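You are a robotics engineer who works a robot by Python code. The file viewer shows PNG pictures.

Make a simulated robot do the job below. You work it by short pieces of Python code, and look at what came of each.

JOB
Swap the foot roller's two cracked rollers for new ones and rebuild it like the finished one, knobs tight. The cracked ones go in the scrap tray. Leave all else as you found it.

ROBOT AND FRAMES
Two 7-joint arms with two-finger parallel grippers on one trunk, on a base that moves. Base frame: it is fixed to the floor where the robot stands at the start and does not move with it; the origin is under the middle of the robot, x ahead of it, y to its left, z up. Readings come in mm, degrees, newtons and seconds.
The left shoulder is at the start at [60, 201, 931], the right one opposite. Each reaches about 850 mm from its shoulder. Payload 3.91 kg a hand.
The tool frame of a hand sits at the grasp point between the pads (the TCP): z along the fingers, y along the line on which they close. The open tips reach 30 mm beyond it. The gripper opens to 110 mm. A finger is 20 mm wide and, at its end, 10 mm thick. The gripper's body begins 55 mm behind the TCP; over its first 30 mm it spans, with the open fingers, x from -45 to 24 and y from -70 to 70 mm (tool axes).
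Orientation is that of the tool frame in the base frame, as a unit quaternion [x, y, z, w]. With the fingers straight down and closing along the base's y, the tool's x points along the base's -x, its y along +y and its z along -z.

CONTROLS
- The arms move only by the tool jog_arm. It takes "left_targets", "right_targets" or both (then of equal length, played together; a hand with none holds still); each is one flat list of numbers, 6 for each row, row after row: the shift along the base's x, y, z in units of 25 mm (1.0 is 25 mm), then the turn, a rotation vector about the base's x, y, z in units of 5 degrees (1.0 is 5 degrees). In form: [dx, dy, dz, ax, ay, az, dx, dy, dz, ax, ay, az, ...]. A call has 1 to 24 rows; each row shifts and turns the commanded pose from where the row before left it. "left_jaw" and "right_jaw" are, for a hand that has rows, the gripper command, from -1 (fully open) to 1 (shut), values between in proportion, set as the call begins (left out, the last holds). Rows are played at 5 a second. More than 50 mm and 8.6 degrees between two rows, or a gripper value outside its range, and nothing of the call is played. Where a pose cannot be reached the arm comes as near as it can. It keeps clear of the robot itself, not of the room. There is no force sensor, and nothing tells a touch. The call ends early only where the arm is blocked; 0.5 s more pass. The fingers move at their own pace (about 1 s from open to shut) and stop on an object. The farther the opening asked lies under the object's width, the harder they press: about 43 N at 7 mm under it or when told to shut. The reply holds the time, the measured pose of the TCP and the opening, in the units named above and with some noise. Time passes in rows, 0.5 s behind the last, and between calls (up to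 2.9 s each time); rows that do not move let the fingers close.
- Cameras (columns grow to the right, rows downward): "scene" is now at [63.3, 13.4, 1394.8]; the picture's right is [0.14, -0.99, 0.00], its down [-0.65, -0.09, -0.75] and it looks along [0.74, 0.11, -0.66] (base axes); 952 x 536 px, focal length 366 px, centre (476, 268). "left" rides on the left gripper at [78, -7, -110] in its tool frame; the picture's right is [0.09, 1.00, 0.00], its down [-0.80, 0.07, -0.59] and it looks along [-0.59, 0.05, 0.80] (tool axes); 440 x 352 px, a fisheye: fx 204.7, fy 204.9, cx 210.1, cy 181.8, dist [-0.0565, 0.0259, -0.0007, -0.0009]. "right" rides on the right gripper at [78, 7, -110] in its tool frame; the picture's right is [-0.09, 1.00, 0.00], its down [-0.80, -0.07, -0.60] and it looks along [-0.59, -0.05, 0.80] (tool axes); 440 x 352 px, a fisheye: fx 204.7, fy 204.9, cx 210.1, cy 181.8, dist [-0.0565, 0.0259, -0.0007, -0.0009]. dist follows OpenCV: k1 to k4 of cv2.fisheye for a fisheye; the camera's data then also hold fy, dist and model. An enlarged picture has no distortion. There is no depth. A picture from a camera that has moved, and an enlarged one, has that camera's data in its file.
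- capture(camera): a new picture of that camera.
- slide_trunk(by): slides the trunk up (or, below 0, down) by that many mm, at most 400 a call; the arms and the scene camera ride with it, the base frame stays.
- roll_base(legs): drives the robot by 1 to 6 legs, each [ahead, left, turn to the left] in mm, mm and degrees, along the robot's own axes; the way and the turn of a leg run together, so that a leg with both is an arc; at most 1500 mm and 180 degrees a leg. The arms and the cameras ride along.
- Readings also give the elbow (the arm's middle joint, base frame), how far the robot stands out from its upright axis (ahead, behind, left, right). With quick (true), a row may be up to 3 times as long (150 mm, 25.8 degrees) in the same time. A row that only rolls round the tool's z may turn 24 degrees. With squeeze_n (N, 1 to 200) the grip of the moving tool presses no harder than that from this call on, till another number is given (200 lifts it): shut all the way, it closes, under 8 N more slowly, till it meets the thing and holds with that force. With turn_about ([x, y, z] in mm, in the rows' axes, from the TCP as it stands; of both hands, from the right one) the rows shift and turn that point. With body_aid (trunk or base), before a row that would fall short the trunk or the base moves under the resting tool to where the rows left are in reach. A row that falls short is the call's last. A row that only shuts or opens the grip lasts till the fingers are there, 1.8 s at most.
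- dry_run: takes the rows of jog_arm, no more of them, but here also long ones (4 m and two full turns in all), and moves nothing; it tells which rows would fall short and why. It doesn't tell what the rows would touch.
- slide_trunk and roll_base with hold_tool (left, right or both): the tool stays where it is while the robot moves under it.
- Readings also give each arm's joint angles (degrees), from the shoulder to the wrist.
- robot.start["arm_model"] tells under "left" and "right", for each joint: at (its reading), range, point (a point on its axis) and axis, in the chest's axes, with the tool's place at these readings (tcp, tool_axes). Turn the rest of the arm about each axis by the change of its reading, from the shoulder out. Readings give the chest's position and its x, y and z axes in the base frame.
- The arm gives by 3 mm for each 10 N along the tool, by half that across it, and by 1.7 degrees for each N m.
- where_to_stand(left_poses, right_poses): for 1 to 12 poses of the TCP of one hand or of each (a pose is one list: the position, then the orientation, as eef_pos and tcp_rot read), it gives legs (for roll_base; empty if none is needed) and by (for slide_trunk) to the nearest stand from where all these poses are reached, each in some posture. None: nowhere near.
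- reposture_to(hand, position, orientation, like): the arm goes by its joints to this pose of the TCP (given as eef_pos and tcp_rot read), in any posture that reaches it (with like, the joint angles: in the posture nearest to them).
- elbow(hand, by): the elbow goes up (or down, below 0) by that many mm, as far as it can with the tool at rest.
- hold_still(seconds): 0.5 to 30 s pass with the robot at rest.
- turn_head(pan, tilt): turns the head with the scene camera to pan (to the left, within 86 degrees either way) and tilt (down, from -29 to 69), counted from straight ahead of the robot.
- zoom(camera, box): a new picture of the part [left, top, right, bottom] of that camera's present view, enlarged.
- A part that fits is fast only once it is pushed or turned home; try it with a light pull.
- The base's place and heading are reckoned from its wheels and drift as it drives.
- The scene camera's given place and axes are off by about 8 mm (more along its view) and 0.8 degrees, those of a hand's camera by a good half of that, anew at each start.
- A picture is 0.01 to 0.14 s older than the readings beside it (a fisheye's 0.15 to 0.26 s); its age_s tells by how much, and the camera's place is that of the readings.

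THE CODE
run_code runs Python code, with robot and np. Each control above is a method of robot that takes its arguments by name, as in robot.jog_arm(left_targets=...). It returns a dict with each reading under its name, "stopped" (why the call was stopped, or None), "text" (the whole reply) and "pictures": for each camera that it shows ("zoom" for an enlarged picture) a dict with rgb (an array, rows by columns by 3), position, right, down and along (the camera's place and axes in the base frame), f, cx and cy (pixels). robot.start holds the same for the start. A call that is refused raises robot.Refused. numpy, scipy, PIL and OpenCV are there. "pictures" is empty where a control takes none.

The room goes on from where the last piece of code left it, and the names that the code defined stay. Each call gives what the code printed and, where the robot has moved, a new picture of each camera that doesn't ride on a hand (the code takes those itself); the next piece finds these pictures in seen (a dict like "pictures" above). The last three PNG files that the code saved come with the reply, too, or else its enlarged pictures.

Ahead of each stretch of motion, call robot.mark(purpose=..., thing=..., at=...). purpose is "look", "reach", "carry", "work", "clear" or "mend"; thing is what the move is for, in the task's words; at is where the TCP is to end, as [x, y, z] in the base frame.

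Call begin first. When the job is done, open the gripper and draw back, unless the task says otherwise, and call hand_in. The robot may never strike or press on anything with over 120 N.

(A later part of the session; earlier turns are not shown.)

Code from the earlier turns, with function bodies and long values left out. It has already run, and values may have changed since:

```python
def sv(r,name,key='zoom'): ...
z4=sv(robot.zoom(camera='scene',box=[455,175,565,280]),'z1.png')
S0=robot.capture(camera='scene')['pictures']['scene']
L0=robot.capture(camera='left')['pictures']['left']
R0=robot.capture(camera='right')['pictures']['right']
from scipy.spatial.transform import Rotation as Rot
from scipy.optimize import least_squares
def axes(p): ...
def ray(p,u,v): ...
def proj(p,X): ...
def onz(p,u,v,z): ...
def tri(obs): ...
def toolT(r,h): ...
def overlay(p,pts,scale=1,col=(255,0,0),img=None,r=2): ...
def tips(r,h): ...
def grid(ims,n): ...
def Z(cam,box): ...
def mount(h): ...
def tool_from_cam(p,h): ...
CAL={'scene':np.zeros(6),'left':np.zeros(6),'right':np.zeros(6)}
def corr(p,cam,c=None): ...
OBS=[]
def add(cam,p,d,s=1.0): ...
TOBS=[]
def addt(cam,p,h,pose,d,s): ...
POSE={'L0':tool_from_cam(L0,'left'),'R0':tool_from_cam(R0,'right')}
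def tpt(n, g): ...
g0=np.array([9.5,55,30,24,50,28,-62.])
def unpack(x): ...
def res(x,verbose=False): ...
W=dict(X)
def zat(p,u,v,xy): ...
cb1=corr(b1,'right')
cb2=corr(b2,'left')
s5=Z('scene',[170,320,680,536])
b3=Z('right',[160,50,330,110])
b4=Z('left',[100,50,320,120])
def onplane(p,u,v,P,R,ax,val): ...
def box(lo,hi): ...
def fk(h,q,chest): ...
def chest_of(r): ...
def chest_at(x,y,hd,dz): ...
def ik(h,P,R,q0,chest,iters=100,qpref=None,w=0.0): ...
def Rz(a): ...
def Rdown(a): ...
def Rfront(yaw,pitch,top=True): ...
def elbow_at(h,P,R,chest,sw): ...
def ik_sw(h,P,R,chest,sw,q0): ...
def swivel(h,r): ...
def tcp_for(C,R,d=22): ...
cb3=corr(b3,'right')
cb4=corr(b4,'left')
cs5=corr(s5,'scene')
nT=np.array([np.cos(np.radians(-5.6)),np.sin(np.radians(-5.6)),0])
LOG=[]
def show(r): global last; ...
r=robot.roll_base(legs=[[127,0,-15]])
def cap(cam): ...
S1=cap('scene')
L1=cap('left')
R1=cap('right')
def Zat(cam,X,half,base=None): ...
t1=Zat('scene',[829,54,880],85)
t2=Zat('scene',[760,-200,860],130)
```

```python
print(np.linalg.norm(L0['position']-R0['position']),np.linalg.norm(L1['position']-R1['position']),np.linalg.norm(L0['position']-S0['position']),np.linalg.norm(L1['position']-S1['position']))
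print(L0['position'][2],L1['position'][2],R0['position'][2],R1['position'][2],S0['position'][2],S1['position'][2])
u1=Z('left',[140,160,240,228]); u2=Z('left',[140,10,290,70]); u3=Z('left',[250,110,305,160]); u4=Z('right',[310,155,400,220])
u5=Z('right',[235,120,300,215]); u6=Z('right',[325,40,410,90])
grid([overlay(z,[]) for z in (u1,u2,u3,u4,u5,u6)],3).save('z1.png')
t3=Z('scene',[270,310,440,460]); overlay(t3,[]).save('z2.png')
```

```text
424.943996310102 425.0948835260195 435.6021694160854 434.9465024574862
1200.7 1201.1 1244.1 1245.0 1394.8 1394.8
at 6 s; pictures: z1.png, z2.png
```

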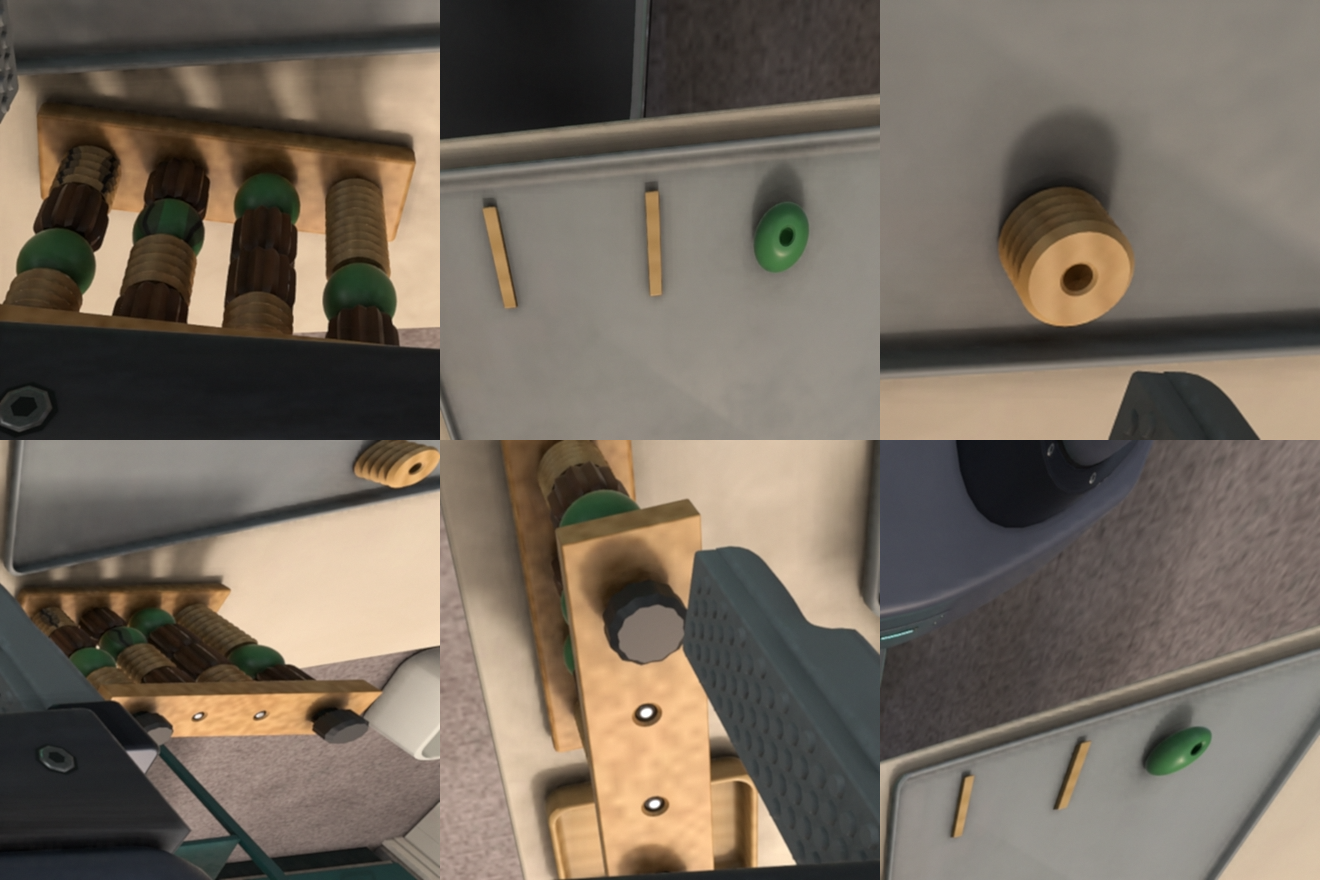

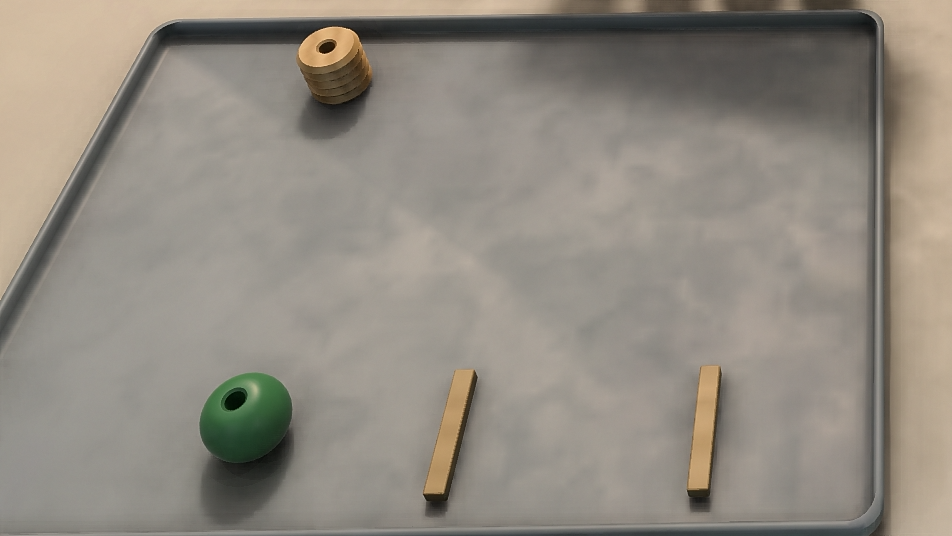

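```python
NOLD=len(OBS)
add('scene',z4,{'h2':(395.5,134.5),'h3':(499,160),'k1':(296,69),'k4':(610,142),'bNL':(215,120),'bNR':(659,230),'bFR':(690,175),'b1':(297,230),'b4':(593,309),'b2':(388,363)},1.5)
NOLD=len(OBS)
add('scene',t1,{'h2':(395,122),'h3':(526,138),'k4':(658.5,103),'bNR':(728,203),'bFR':(758,125),'b4':(670,290),'b2':(440,384),'wbNR':(741,508)},1.5)
add('scene',t2,{'fknob':(599,343),'frod2':(573,297),'frod3':(554,228),'fbarNR':(663,429),'fbarNL':(550,431),'fknob2':(541.5,134)},1.5)
add('scene',t3,{'ghole':(234.5,399),'gball':(246,417.5),'rhole':(326.5,47),'sLn':(434.5,493),'sLf':(466,370),'sRn':(698,489),'sRf':(711,366)},1.2)
add('left',u1,{'b1':(359.5,298),'b4':(56,265),'b2':(267,205),'wbNR':(39,115)},1.5)
add('left',u2,{'ghole':(346.5,236),'gball':(341.5,236.5),'sLn':(212.5,192),'sLf':(216.5,295),'sRn':(49.5,207),'sRf':(70.5,307)},1)
add('left',u3,{'rhole':(197.5,277.5)},1.5)
add('right',u4,{'h2':(261,275.5),'h3':(199,276.5),'k1':(347,291),'bNL':(381,252),'rhole':(416,27.5)},1.5)
add('right',u5,{'fknob':(212,193),'frod2':(207,273.5),'frod3':(215,364.5),'fbarNR':(122,106),'fbarNL':(261,75)},1.5)
add('right',u6,{'ghole':(317.5,309),'gball':(298,311),'sLn':(206,302),'sLf':(178,369),'sRn':(89,336),'sRf':(78,397)},1)
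OBS=[o for o in OBS]
def pkey(o): return (o[0],)+tuple(np.round(o[1]['position'],1))
def BA(extra=None,verbose=False,fixcal=False,posesd=0.4):
    global CAL,W,SD,GG,STAND,DP
    names=sorted({o[2] for o in OBS if sum(pkey(p)!=pkey(o) and p[2]==o[2] for p in OBS)>0})
    ob=[(i<NOLD,o) for i,o in enumerate(OBS) if o[2] in names]
    keys=sorted({pkey(o) for _,o in ob}|{pkey(o) for o in TOBS}); ki={k:i for i,k in enumerate(keys)}; ni={n:i for i,n in enumerate(names)}
    ci={'scene':0,'left':1,'right':2}
    def norm(o,u,v):
        p=o[1]; _,d=ray(p,u,v); c=axes(p)@d; return c/np.linalg.norm(c)
    D=np.array([norm(o,o[3],o[4]) for _,o in ob]); Aa=np.array([axes(o[1]) for _,o in ob]); Pp=np.array([o[1]['position'] for _,o in ob])
    Sg=np.array([o[5]/o[1]['f']*d[2] for (_,o),d in zip(ob,D)]); old=np.array([a for a,_ in ob]); C=np.array([ci[o[0]] for _,o in ob]); K=np.array([ki[pkey(o)] for _,o in ob]); N=np.array([ni[o[2]] for _,o in ob])
    E1=np.cross(D,[0,1,0]);E1/=np.linalg.norm(E1,axis=1)[:,None];E2=np.cross(D,E1)
    nn=len(names);nk=len(keys)
    def un(x): return x[:18].reshape(3,6),x[18:25],x[25:28],x[28:28+3*nn].reshape(-1,3),x[28+3*nn:].reshape(-1,6)
    def f(x):
        c,g,s,Xs,dp=un(x); Xw=Xs[N].copy()
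        Xw[old]=(Xw[old]-[700,0,0])@Rz(s[2]).T+[700+s[0],s[1],0]
        v=np.einsum('nij,nj->ni',Aa,Xw-Pp-dp[K,:3])-c[C,:3]
        v=Rot.from_rotvec(np.radians(c[C,3:]+dp[K,3:])).inv().apply(v); v/=np.linalg.norm(v,axis=1)[:,None]
        out=list(np.c_[(v*E1).sum(1)/Sg,(v*E2).sum(1)/Sg].ravel())
        for o in TOBS:
            cam,p,h,ps,n,u,vv,sg=o; P,R=POSE[ps]
            hk=pkey((h,{'L0':L0,'R0':R0}[ps])); sh=dp[ki[hk],:3]-dp[ki[pkey(o)],:3]
            out+=list((proj(corr(p,cam,c[ci[cam]]),P+sh+R@tpt(n,g))[0]-(u,vv))/sg)
        out+=list(c[0]/[5,5,8,.6,.6,.6])+list(c[1]/[3,3,5,.35,.35,.35])+list(c[2]/[3,3,5,.35,.35,.35])+list((g-g0)/[1,.7,.7,3,10,10,10])+list(s/[10,10,1])+list((dp/([posesd]*3+[.05]*3)).ravel())
        Xd={n:Xs[i] for n,i in ni.items()}
        out+=[(Xd['tNR'][2]-Xd['tNL'][2])/1.0]+[(Xd[k][2]-Xd['sLn'][2])/.5 for k in('sLf','sRn','sRf')]+list((Xd['ghole']-Xd['gball'])[:2]/.7)
        out+=[(Xd[k][2]-Xd['h2'][2])/.5 for k in('h3','frod2','frod3','fbarNR','fbarNL','bNL','bNR','bFR')]+[(Xd[k][2]-Xd['k1'][2])/.5 for k in('k4','fknob')]
        if extra: out+=list(extra(Xd))
        return np.array(out)
    Xi=np.array([W[n] if n in W else tri([(corr(o[1],o[0]),o[3],o[4]) for o in OBS if o[2]==n])[0] for n in names])
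    x0=np.r_[CAL['scene'],CAL['left'],CAL['right'],g0,0,0,0,Xi.ravel(),np.zeros(6*nk)]
    s=least_squares(f,x0,loss='soft_l1',f_scale=1.5,x_scale='jac',max_nfev=30)
    c,g,STAND,Xs,dp=un(s.x); sd=np.sqrt(np.diag(np.linalg.inv(s.jac.T@s.jac))); sc,sg_,ss,sX,_=un(sd)
    CAL={'scene':c[0],'left':c[1],'right':c[2]}; GG=g; SD={n:sX[i] for n,i in ni.items()}; W.update({n:Xs[i] for n,i in ni.items()}); DP={k:dp[i] for k,i in ki.items()}
    print('chi2',round(2*s.cost,1),'dof',len(s.fun)-len(x0),'stand',STAND); print(c,'\n',sc); print(g)
    e=s.fun[:2*len(ob)].reshape(-1,2)
    for (a,o),ee in zip(ob,e):
        if np.abs(ee).max()>2.2 or verbose: print(' res',o[0],o[2],'old' if a else '',ee)
    return names
def lin(X): return list((X['k1']-(2*X['h2']-X['h3']))[:2]/.5)+list((X['k4']-(2*X['h3']-X['h2']))[:2]/.5)
nm=BA(lin)
for n in nm: print(n,W[n],SD[n])
```

```text
chi2 79.0 dof 202 stand [-2.09  1.9   0.05]
[[ 0.34 -5.94  0.29  0.55  0.02  0.45]
 [-1.41 -2.95  6.19 -0.17 -0.37 -0.1 ]
 [ 3.85 -0.91  7.41  0.29  0.14  0.08]] 
 [[0.98 1.44 0.95 0.15 0.09 0.06]
 [0.19 0.58 0.78 0.16 0.09 0.07]
 [0.17 0.57 0.78 0.15 0.07 0.07]]
[  9.4   55.68  29.8   23.11  45.82  25.1  -63.85]
 res scene fknob old [-1.13  2.9 ]
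 res left fknob old [ 0.61 -2.37]
 res right sLf  [-2.31 -0.78]
b1 [852.98 126.2  878.4 ] [3.77 0.88 3.32]
b2 [836.78  76.93 811.24] [2.79 0.82 2.84]
b4 [805.38 -22.43 878.59] [2.06 0.8  2.15]
bFR [819.75 -59.88 945.36] [1.85 0.74 1.43]
bNL [841.04 163.56 945.39] [1.99 1.13 1.41]
bNR [772.88 -45.26 945.35] [1.66 0.71 1.43]
fbNL [ 564.1  -172.38  789.33] [2.76 1.1  4.2 ]
fbarNL [ 561.16 -180.04  945.33] [0.87 0.55 1.35]
fbarNR [ 556.52 -229.75  945.38] [0.89 0.59 1.37]
fknob [ 590.14 -207.58  966.82] [0.99 0.58 1.41]
frod2 [ 642.27 -213.23  945.45] [1.13 0.62 1.39]
frod3 [ 694.19 -218.16  945.35] [1.31 0.7  1.41]
gball [511.05 260.12 800.5 ] [0.99 0.79 1.45]
ghole [511.74 260.   816.83] [0.96 0.78 1.41]
h2 [838.35  76.81 945.36] [1.61 0.78 1.34]
h3 [822.59  27.26 945.18] [1.57 0.71 1.39]
k1 [854.15 126.32 967.11] [1.84 0.97 1.4 ]
k4 [806.95 -22.38 967.25] [1.74 0.77 1.44]
rhole [725.49 265.45 816.32] [1.35 0.96 1.76]
sLf [529.48 164.58 789.27] [1.01 0.69 1.32]
sLn [470.46 170.32 789.36] [0.93 0.7  1.28]
sRf [517.83  45.35 789.35] [1.   0.62 1.31]
sRn [458.9   51.05 789.48] [0.94 0.62 1.3 ]
tNL [488.48 733.81 775.82] [1.99 3.05 2.46]
tNR [ 391.81 -259.46  775.94] [1.47 1.21 2.37]
wbNR [769.39 -43.48 790.47] [2.2  0.99 2.62]
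at 6 s; pictures: none, as the robot has not moved
```

```python
from scipy.spatial.transform import Slerp
def ortho(R):
    U,_,Vt=np.linalg.svd(R); return U@Vt
def rv(R): return np.degrees(Rot.from_matrix(R).as_rotvec())
def dense(start,wps):
    # wps: list of dict(P,R,v (mm/row),b (blend mm)); returns dense poses and speed limits
    Ps=[np.array(start[0],float)]+[np.array(w['P'],float) for w in wps]; Rs=[start[1]]+[w['R'] for w in wps]
    n=len(wps); L=[max(np.linalg.norm(Ps[i+1]-Ps[i]),np.linalg.norm(rv(Rs[i+1]@Rs[i].T))*2.0,1e-3) for i in range(n)]
    S=np.r_[0,np.cumsum(L)]; sl=Slerp(S,Rot.from_matrix(np.array(Rs)))
    ss=np.linspace(0,S[-1],max(int(S[-1]*2),20)+1)
    def at(s): return np.array([np.interp(s,S,[p[k] for p in Ps]) for k in range(3)]).T
    Pd=at(ss); Rd=sl(ss).as_matrix()
    for i in range(1,n):
        b=min(wps[i-1].get('b',0),0.5*L[i-1] if i>1 else L[0],0.5*L[i] if i<n-1 else L[i])
        if b<=0: continue
        m=(ss>S[i]-b)&(ss<S[i]+b); t=((ss[m]-S[i]+b)/(2*b))[:,None]
        Pd[m]=(1-t)**2*at(S[i]-b)+2*t*(1-t)*Ps[i]+t**2*at(S[i]+b)
        ra=rv(sl(max(S[i]-b,0)).as_matrix()@Rs[i].T); rb=rv(sl(min(S[i]+b,S[-1])).as_matrix()@Rs[i].T)
        Rd[m]=Rot.from_rotvec(np.radians((1-t)**2*ra+t**2*rb)).as_matrix()@Rs[i]
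    seg=np.clip(np.searchsorted(S,ss[1:],side='left')-1,0,n-1)
    V=np.array([wps[k].get('v',42) for k in seg],float)
    return ss,Pd,Rd,V
def plan(start,wps,acc=16,wmax=8.0,nrows=None):
    ss,Pd,Rd,V=dense(start,wps); ds=np.diff(ss)
    dp=np.linalg.norm(np.diff(Pd,axis=0),axis=1); dr=np.degrees(Rot.from_matrix(Rd[1:]@Rd[:-1].transpose(0,2,1)).magnitude())
    vl=np.minimum(np.minimum(V*ds/np.maximum(dp,1e-9),wmax*ds/np.maximum(dr,1e-9)),60)
    v=np.r_[2,np.minimum(vl[1:],vl[:-1]),1.5]
    for i in range(1,len(v)): v[i]=min(v[i],np.sqrt(v[i-1]**2+2*acc*ds[i-1]))
    for i in range(len(v)-2,-1,-1): v[i]=min(v[i],np.sqrt(v[i+1]**2+2*acc*ds[i]))
    T=np.r_[0,np.cumsum(ds/np.minimum((v[1:]+v[:-1])/2,vl))]; N=max(int(np.ceil(T[-1])),nrows or 1)
    si=np.interp(np.linspace(0,T[-1],N+1)[1:],T,ss)
    Pn=np.array([np.interp(si,ss,Pd[:,k]) for k in range(3)]).T; Rn=Slerp(ss,Rot.from_matrix(Rd))(np.clip(si,0,ss[-1])).as_matrix()
    return list(zip(Pn,Rn))
def torows(start,poses):
    out=[];P,R=start
    for Q,S in poses:
        out.append(np.r_[(Q-P)/25,rv(S@R.T)/5]); P,R=Q,S
    return np.array(out)
def wp(P,R,v=42,b=0): return dict(P=np.array(P,float),R=R,v=v,b=b)
def jawof(gap): return float(np.clip(1-2*gap/110,-1,1))
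CMD={}; RES={'left':[],'right':[]}
def brief(r,hands):
    LOG.append({k:v for k,v in r.items() if k!='pictures'}); global last; last=r
    for h in hands:
        P,R=toolT(r,h); e=P-CMD[h][0]; er=rv(R@CMD[h][1].T)
        print(f"t={r['t']} {h} pos {P} err {e} roterr {er} gap {r[h+'_finger_gap']} q {np.round(r[h+'_joint angles']).astype(int).tolist()} elb {np.round(r[h+'_elbow']).astype(int).tolist()} chestz {r['chest position'][2]}")
    if r['stopped']: print('STOPPED',r['text'])
def play(paths,gaps={},dry=False,**kw):
    n=max(len(p) for p in paths.values())
    paths={h:list(p)+[p[-1]]*(n-len(p)) for h,p in paths.items()}
    if dry:
        k=int(np.ceil(n/24)); idx=sorted(set(list(range(k-1,n,k))+[n-1]))
        r=robot.dry_run(**{h+'_targets':torows(CMD[h],[p[i] for i in idx]).ravel().tolist() for h,p in paths.items()}); print('rows',n,'dry:',r['text']); return r
    k=int(np.ceil(n/24)); cuts=np.linspace(0,n,k+1).round().astype(int)
    for a,b in zip(cuts[:-1],cuts[1:]):
        args={h+'_targets':np.round(torows(CMD[h],p[a:b]),5).ravel().tolist() for h,p in paths.items()}
        if a==0: args.update({h+'_jaw':jawof(g) for h,g in gaps.items()})
        r=robot.jog_arm(**args,**kw)
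        for h,p in paths.items(): CMD[h]=(p[b-1][0].copy(),p[b-1][1].copy())
        brief(r,paths.keys())
        if r['stopped'] or 'short' in r['text']: print(r['text']); raise RuntimeError('stopped')
    return r
def go(h,wps,gap=None,dry=False,acc=16,nrows=None,**kw):
    return play({h:plan(CMD[h],wps,acc=acc,nrows=nrows)},{} if gap is None else {h:gap},dry,**kw)
def grip(h,gap,**kw): return play({h:[CMD[h]]},{h:gap},**kw)
robot.mark(purpose='reach',thing='knob of the foot roller',at=[854,126,978])
r=robot.slide_trunk(by=200,hold_tool='both'); show(r)
S2=cap('scene');L2=cap('left');R2=cap('right')
for h,p in(('left',L2),('right',R2)):
    P,R=tool_from_cam(p,h); print(h,P,last[h+'_eef_pos'],fk(h,last[h+'_joint angles'],chest_of(last))[0],swivel(h,last))
```

```text
t: 9.3
left_eef_pos: [609.1, 146.1, 1090.4]
left_tcp_rot: [0.124, 0.992, 0.0, -0.001]
left_finger_gap: 110.1
left_joint angles: [-0.9, 16.4, -3.5, 100.9, -21.4, 63.6, 7.3]
left_elbow: [345.7, 249.7, 1434.5]
right_eef_pos: [482.7, -273.6, 1133.7]
right_tcp_rot: [0.125, 0.992, 0.0, -0.002]
right_finger_gap: 110.1
right_joint angles: [-12.0, 16.1, 6.2, 101.3, -22.0, 70.7, 27.0]
right_elbow: [196.9, -336.1, 1442.3]
trunk travel left (down, up): [-575.0, 15.0]
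robot x, y, heading: [120.7, -11.7, -14.2]
stands out: [479.0, 287.0, 375.0, 364.0]
chest position: [121.1, -16.4, 1130.8]
chest axes: [[0.9689, -0.2473, -0.0017], [0.2473, 0.9689, -0.0002], [0.0017, -0.0002, 1.0]]
head pan, tilt: [8.2, 41.3]
left [ 609.08  145.41 1089.67] [609.1, 146.1, 1090.4] [ 606.44  144.03 1091.88] 21.292031549248726
right [ 482.65 -272.16 1133.37] [482.7, -273.6, 1133.7] [ 480.54 -274.85 1133.96] 23.65047278652715
at 9 s; pictures: scene
```

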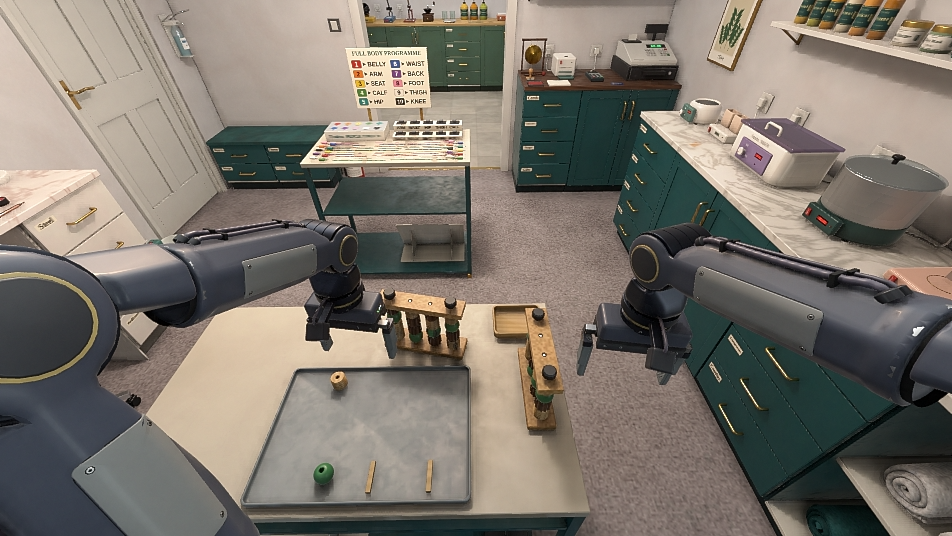

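```python
for h,p in(('left',L2),('right',R2)):
    P,R=tool_from_cam(p,h); CMD[h]=((P+np.array(last[h+'_eef_pos']))/2,Rdown(-14.28))
    print(CMD[h][0],rv(R@CMD[h][1].T))
t4=Zat('scene',[830,0,880],85); overlay(corr(t4,'scene'),[W[k] for k in('h2','h3','k1','k4','bNR','bFR','b4','b2')],r=1).save('z1.png')
def spheres(h,P,R,gap,chest,sw=25):
    s=[];sg=-7 if h=='left' else 7
    for sy in(-1,1):
        for z in (25,15,5): s+=[((x,sy*(gap/2+5),z),5.5) for x in(-5,5)]
        for z in (-8,-22,-36,-48): s+=[((x,sy*(gap/2+7.5),z),8) for x in(-3,3)]
    for y in (-45,-22,0,22,45): s+=[((x,y,z),13) for x in(-12,12) for z in(-67,-90)]
    s+=[((-33,0,-68),13),((-33,0,-90),13),((86,sg,-122),23),((55,sg,-128),14),((0,0,-135),50),((0,0,-170),50),((0,0,-205),66)]
    C=[P+R@np.array(c) for c,_ in s]; r=[x for _,x in s]
    E,d=elbow_at(h,P,R,chest,sw)
    if E is not None:
        Wr=P-205*R[:,2]
        for t in np.linspace(0.15,1,7): C.append(Wr+t*(E-Wr)); r.append(62)
    return np.array(C),np.array(r)
def boxd(C,r,ctr,yaw,half):
    q=np.abs((C-ctr)@Rz(yaw))-half; return (np.linalg.norm(np.maximum(q,0),axis=1)+np.minimum(q.max(1),0)-r).min()
FIN=(np.array([668,-215.7,871.]),-5.6,np.array([112,31,96.]))
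def pair(a,b): return (np.linalg.norm(a[0][:,None]-b[0][None],axis=2)-a[1][:,None]-b[1][None]).min()
CH=chest_of(last)
ROW=np.degrees(np.arctan2(*(W['k1']-W['k4'])[[1,0]])); NRM=ROW-90; BC=(W['h2']+W['h3'])/2; print(ROW,BC)
RP=Rfront(NRM,20,top=False)
Ppress=BC-Rz(NRM)@[3,0,0]-RP@np.array([10,0,30.])
pr=plan(CMD['right'],[wp(Ppress+Rz(NRM)@[-70,-25,55],RP,b=50),wp(Ppress+[0,0,14],RP,v=25)])
hov1=np.r_[W['k1'][:2],1022]
pl=plan(CMD['left'],[wp(hov1,Rdown(-170))])
n=max(len(pr),len(pl)); print(len(pr),len(pl))
pr=plan(CMD['right'],[wp(Ppress+Rz(NRM)@[-70,-25,55],RP,b=50),wp(Ppress+[0,0,14],RP,v=25)],nrows=n)
for i in range(0,n,2):
    a=spheres('left',*pl[min(i,len(pl)-1)],60,CH);b=spheres('right',*pr[i],10,CH)
    print(i,round(pair(a,b)),round(boxd(*b,*FIN)),end=' | ')
b=spheres('right',Ppress,RP,4,CH)
for k in('k1','k4'):
    print(k,[round(pair(spheres('left',np.r_[W[k][:2],978],Rdown(a),46,CH),b)) for a in range(-180,180,30)])
play({'left':pl,'right':pr},dry=True);
```

```text
[ 609.09  145.75 1090.04] [ 0.01  0.17 -0.04]
[ 482.68 -272.88 1133.53] [-0.01  0.11 -0.01]
72.38666511070547 [830.47  52.03 945.27]
16 21
0 304 149 | 2 277 130 | 4 232 108 | 6 187 94 | 8 146 104 | 10 112 134 | 12 81 170 | 14 64 200 | 16 51 211 | 18 36 198 | 20 32 187 | k1 [32, 41, 42, 40, 33, 32, 32, 41, 42, 40, 33, 32]
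k4 [32, 34, 39, 39, 39, 32, 32, 34, 39, 39, 39, 32]
rows 21 dry: every row is in reach
at 9 s; pictures: scene, z1.png
```

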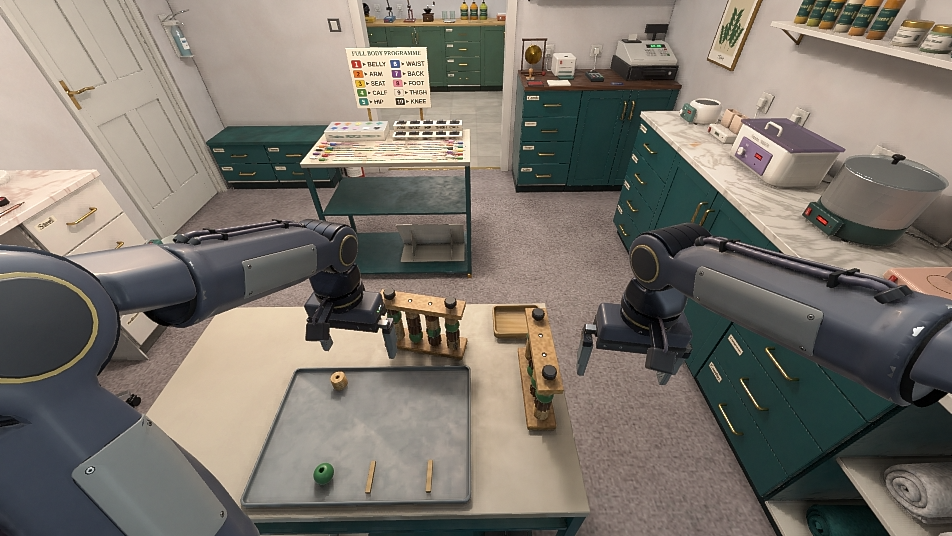

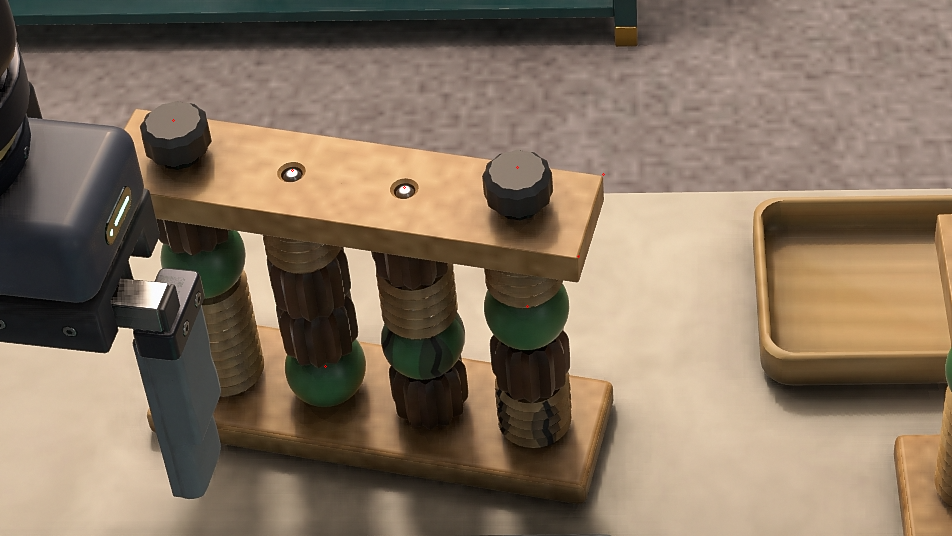

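```python
add('scene',t4,{'h2':(291.5,172),'h3':(404.5,188.5),'k1':(174,120.5),'k4':(517.5,169),'bNR':(581,254),'bFR':(604,175),'b4':(526.5,308),'b2':(325.5,367),'wbNR':(586,487)},1.5)
robot.mark(purpose='reach',thing='left knob of the foot roller, the other hand steadying the top bar',at=[854,126,978])
play({'left':pl,'right':pr},{'left':50,'right':4})
L3=cap('left');R3=cap('right')
for h,p in(('left',L3),('right',R3)):
    P,R=tool_from_cam(p,h); print(h,P-CMD[h][0],rv(R@CMD[h][1].T),swivel(h,last))
v1=Z('left',[95,75,275,225]); v2=Z('right',[100,80,330,230])
kp=[W[k] for k in('h2','h3','k1','k4','bNL','b1','b2','b4')]
grid([overlay(corr(v1,'left'),kp,2),overlay(corr(v2,'right'),kp,2)],2).save('z1.png')
```

```text
t=14.6 left pos [ 850.8  127.  1024.8] err [-3.35  0.68  2.8 ] roterr [-0.22 -0.13  0.1 ] gap 50.5 q [12, 64, 20, 30, -38, 87, -156] elb [544, 196, 1249] chestz 1131.5
t=14.6 right pos [803.1  59.9 980.4] err [-0.9  -0.54  1.47] roterr [ 0.04  0.11 -0.07] gap 3.7 q [-52, 92, -17, 45, -85, 46, 114] elb [390, -28, 1216] chestz 1131.5
left [-2.44  0.38  0.97] [-0.15 -0.22 -0.02] 36.280667357267696
right [-2.29  0.34  3.22] [ 0.06  0.13 -0.12] -5.009683436415408
at 15 s; pictures: scene, z1.png
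```

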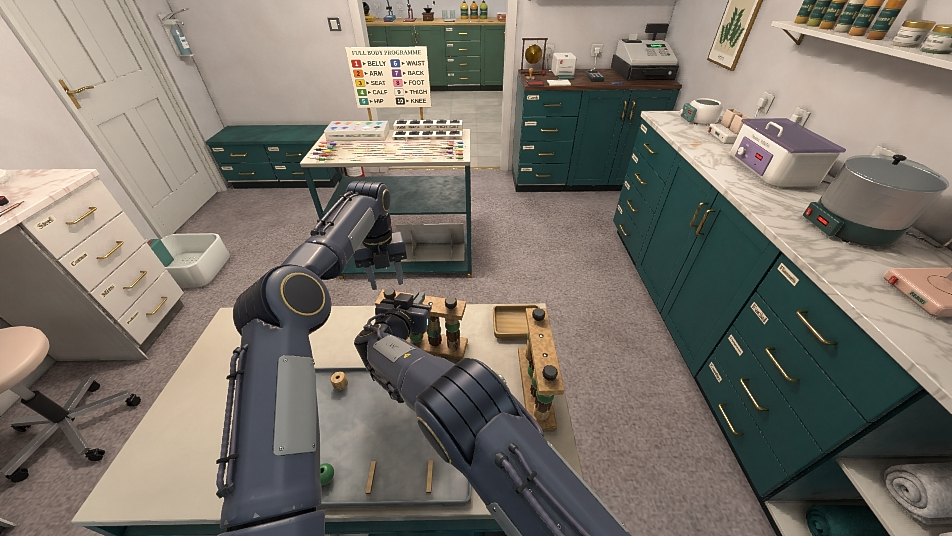

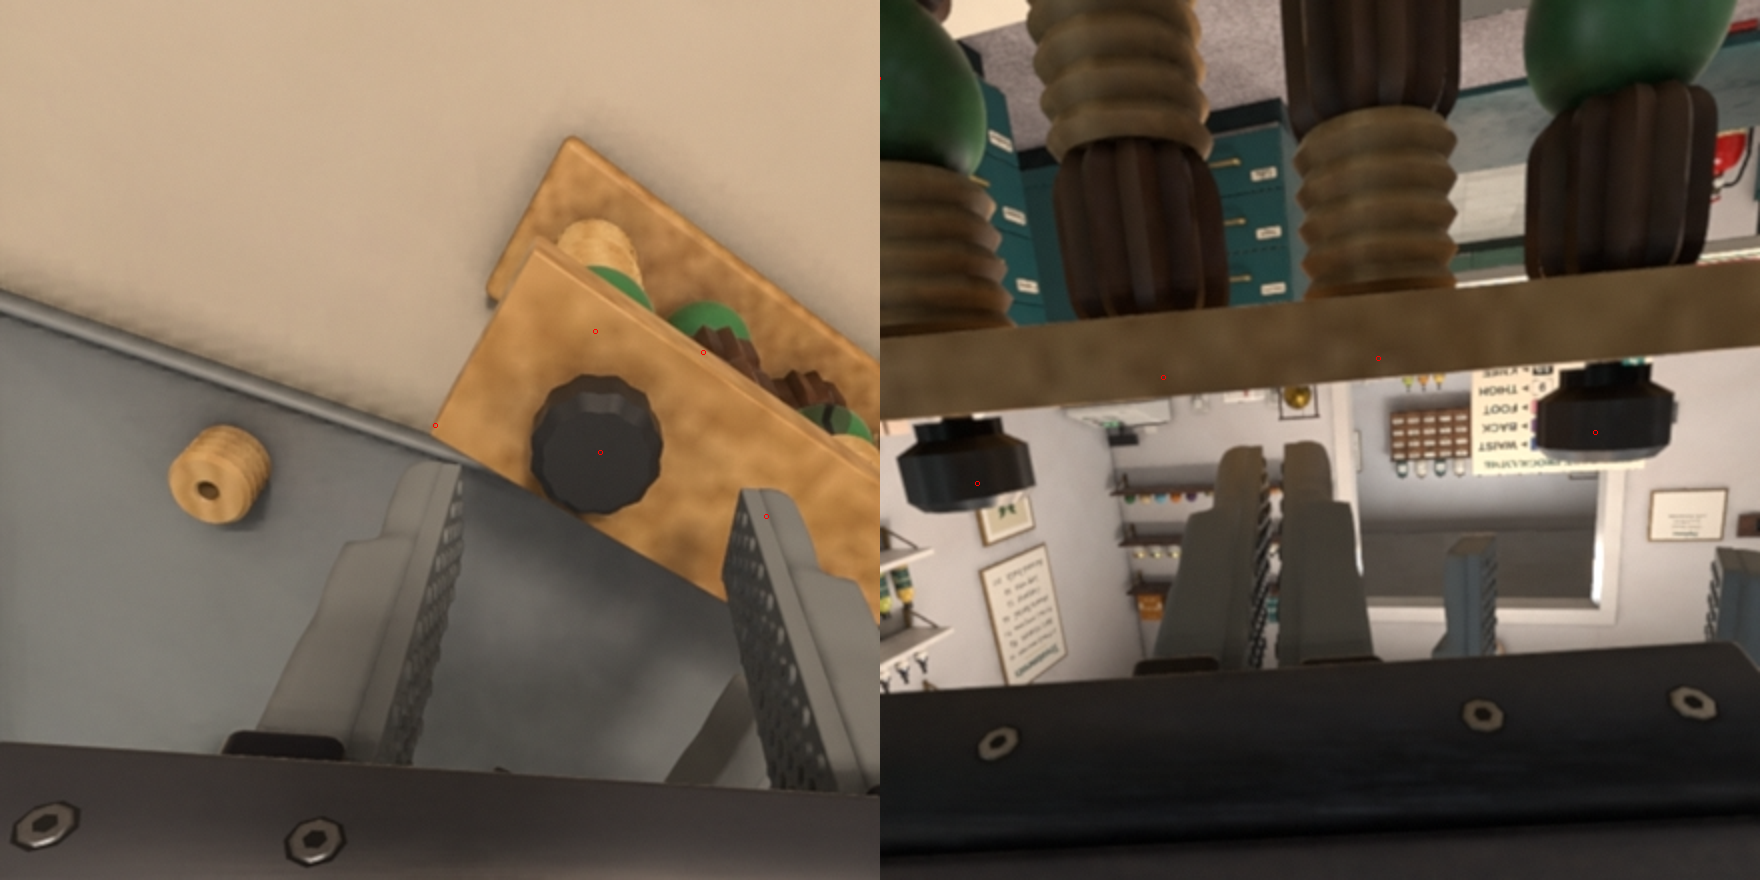

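```python
def camerr(h):
    p=cap(h); P,R=tool_from_cam(p,h); print(h,'cam-cmd',P-CMD[h][0],rv(R@CMD[h][1].T)); return p
L3=camerr('left');R3=camerr('right')
v1=Z('left',[175,95,290,200]); v2=Z('right',[260,130,330,200]); v3=Z('right',[90,140,160,210]); v4=Z('left',[105,130,205,215])
grid([overlay(corr(v1,'left'),kp,2),overlay(corr(v4,'left'),[W['rhole']],2),overlay(corr(v2,'right'),kp,2),overlay(corr(v3,'right'),kp,2)],2).save('z1.png')
```

```text
left cam-cmd [-2.44  0.38  0.97] [-0.15 -0.22 -0.02]
right cam-cmd [-2.29  0.34  3.22] [ 0.06  0.13 -0.12]
at 15 s; pictures: z1.png
```

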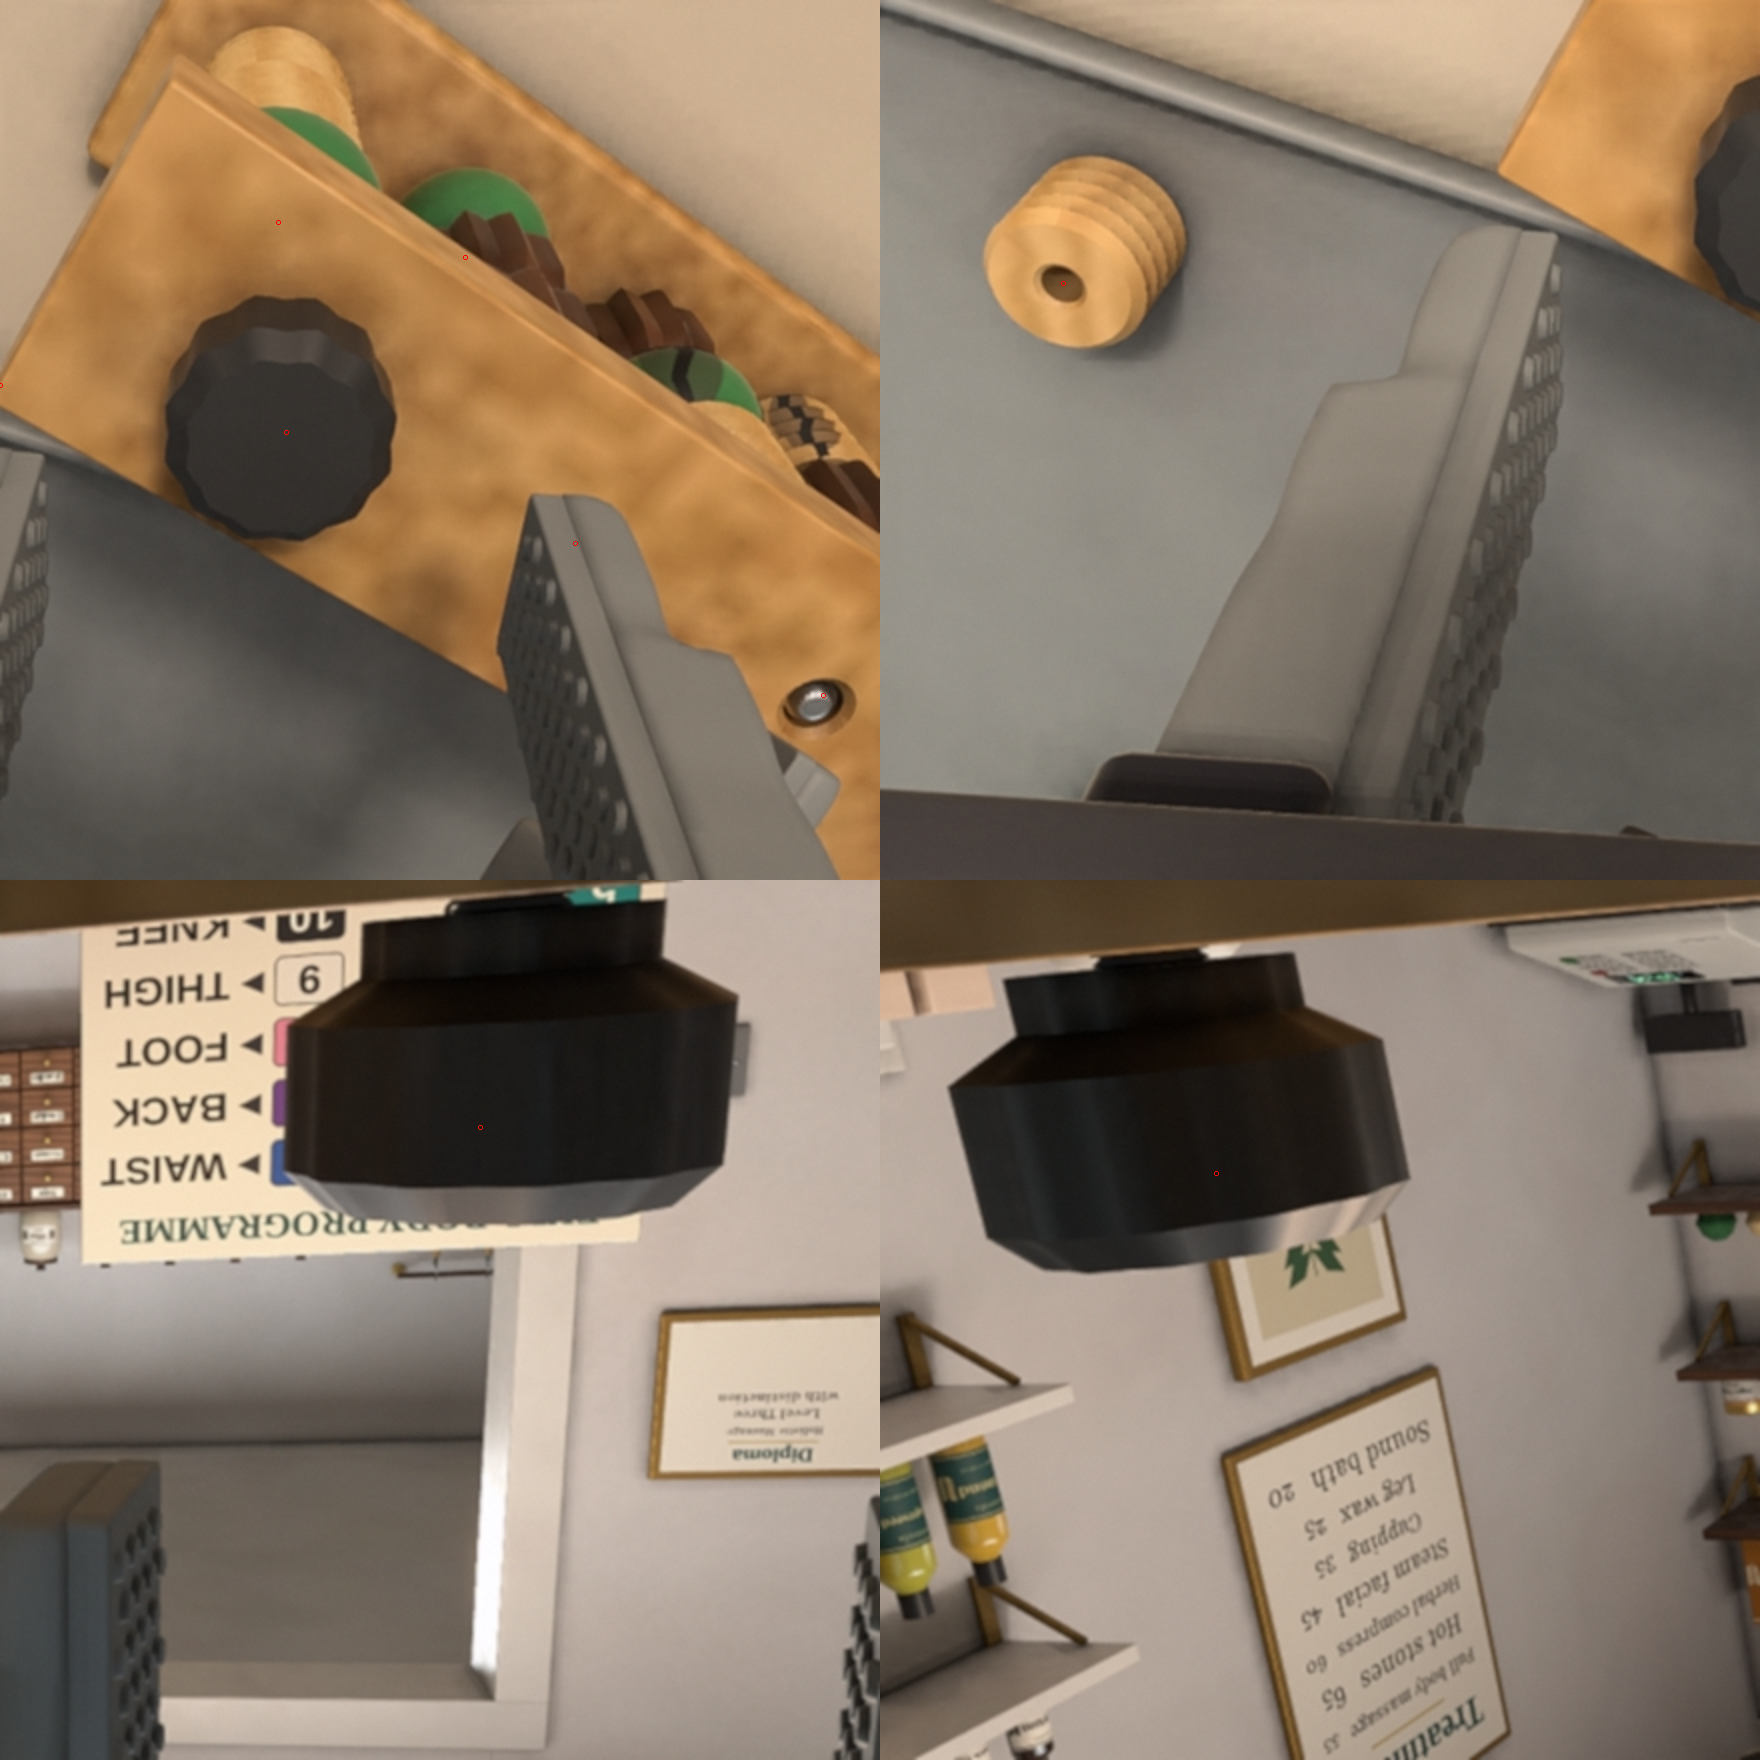

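```python
def tipsat(P,R,gap): return [P+R@np.array([x,s*(gap/2+0.6),29.8]) for s in(-1,1) for x in(-9.4,9.4)]
S3=cap('scene'); t5=Zat('scene',[850,90,985],60,S3)
ct5=corr(t5,'scene')
im=overlay(ct5,tipsat(*CMD['left'],50.5)+tipsat(*CMD['right'],3.7)+kp,2)
overlay(ct5,tipsat(*tool_from_cam(L3,'left'),50.5)+tipsat(*tool_from_cam(R3,'right'),3.7),2,col=(0,255,0),img=im).save('z1.png')
v5=Z('right',[245,170,360,250]); cv5=corr(v5,'right')
im=overlay(cv5,tipsat(*CMD['left'],50.5),2); overlay(cv5,tipsat(*tool_from_cam(L3,'left'),50.5),2,col=(0,255,0),img=im)
v6=Z('right',[90,10,330,160])
grid([im,overlay(corr(v6,'right'),kp+[W['bNR']],2)],2).save('z2.png')
print(corr(R3,'right')['position'],S3['position'],S2['position'],last['chest axes'])
```

```text
[688.09 108.17 948.31] [ 187.   -15.7 1594.6] [ 184.8  -17.4 1594.3] [[0.9689, -0.2473, -0.0027], [0.2473, 0.9689, -0.0016], [0.003, 0.0009, 1.0]]
at 15 s; pictures: z1.png, z2.png
```

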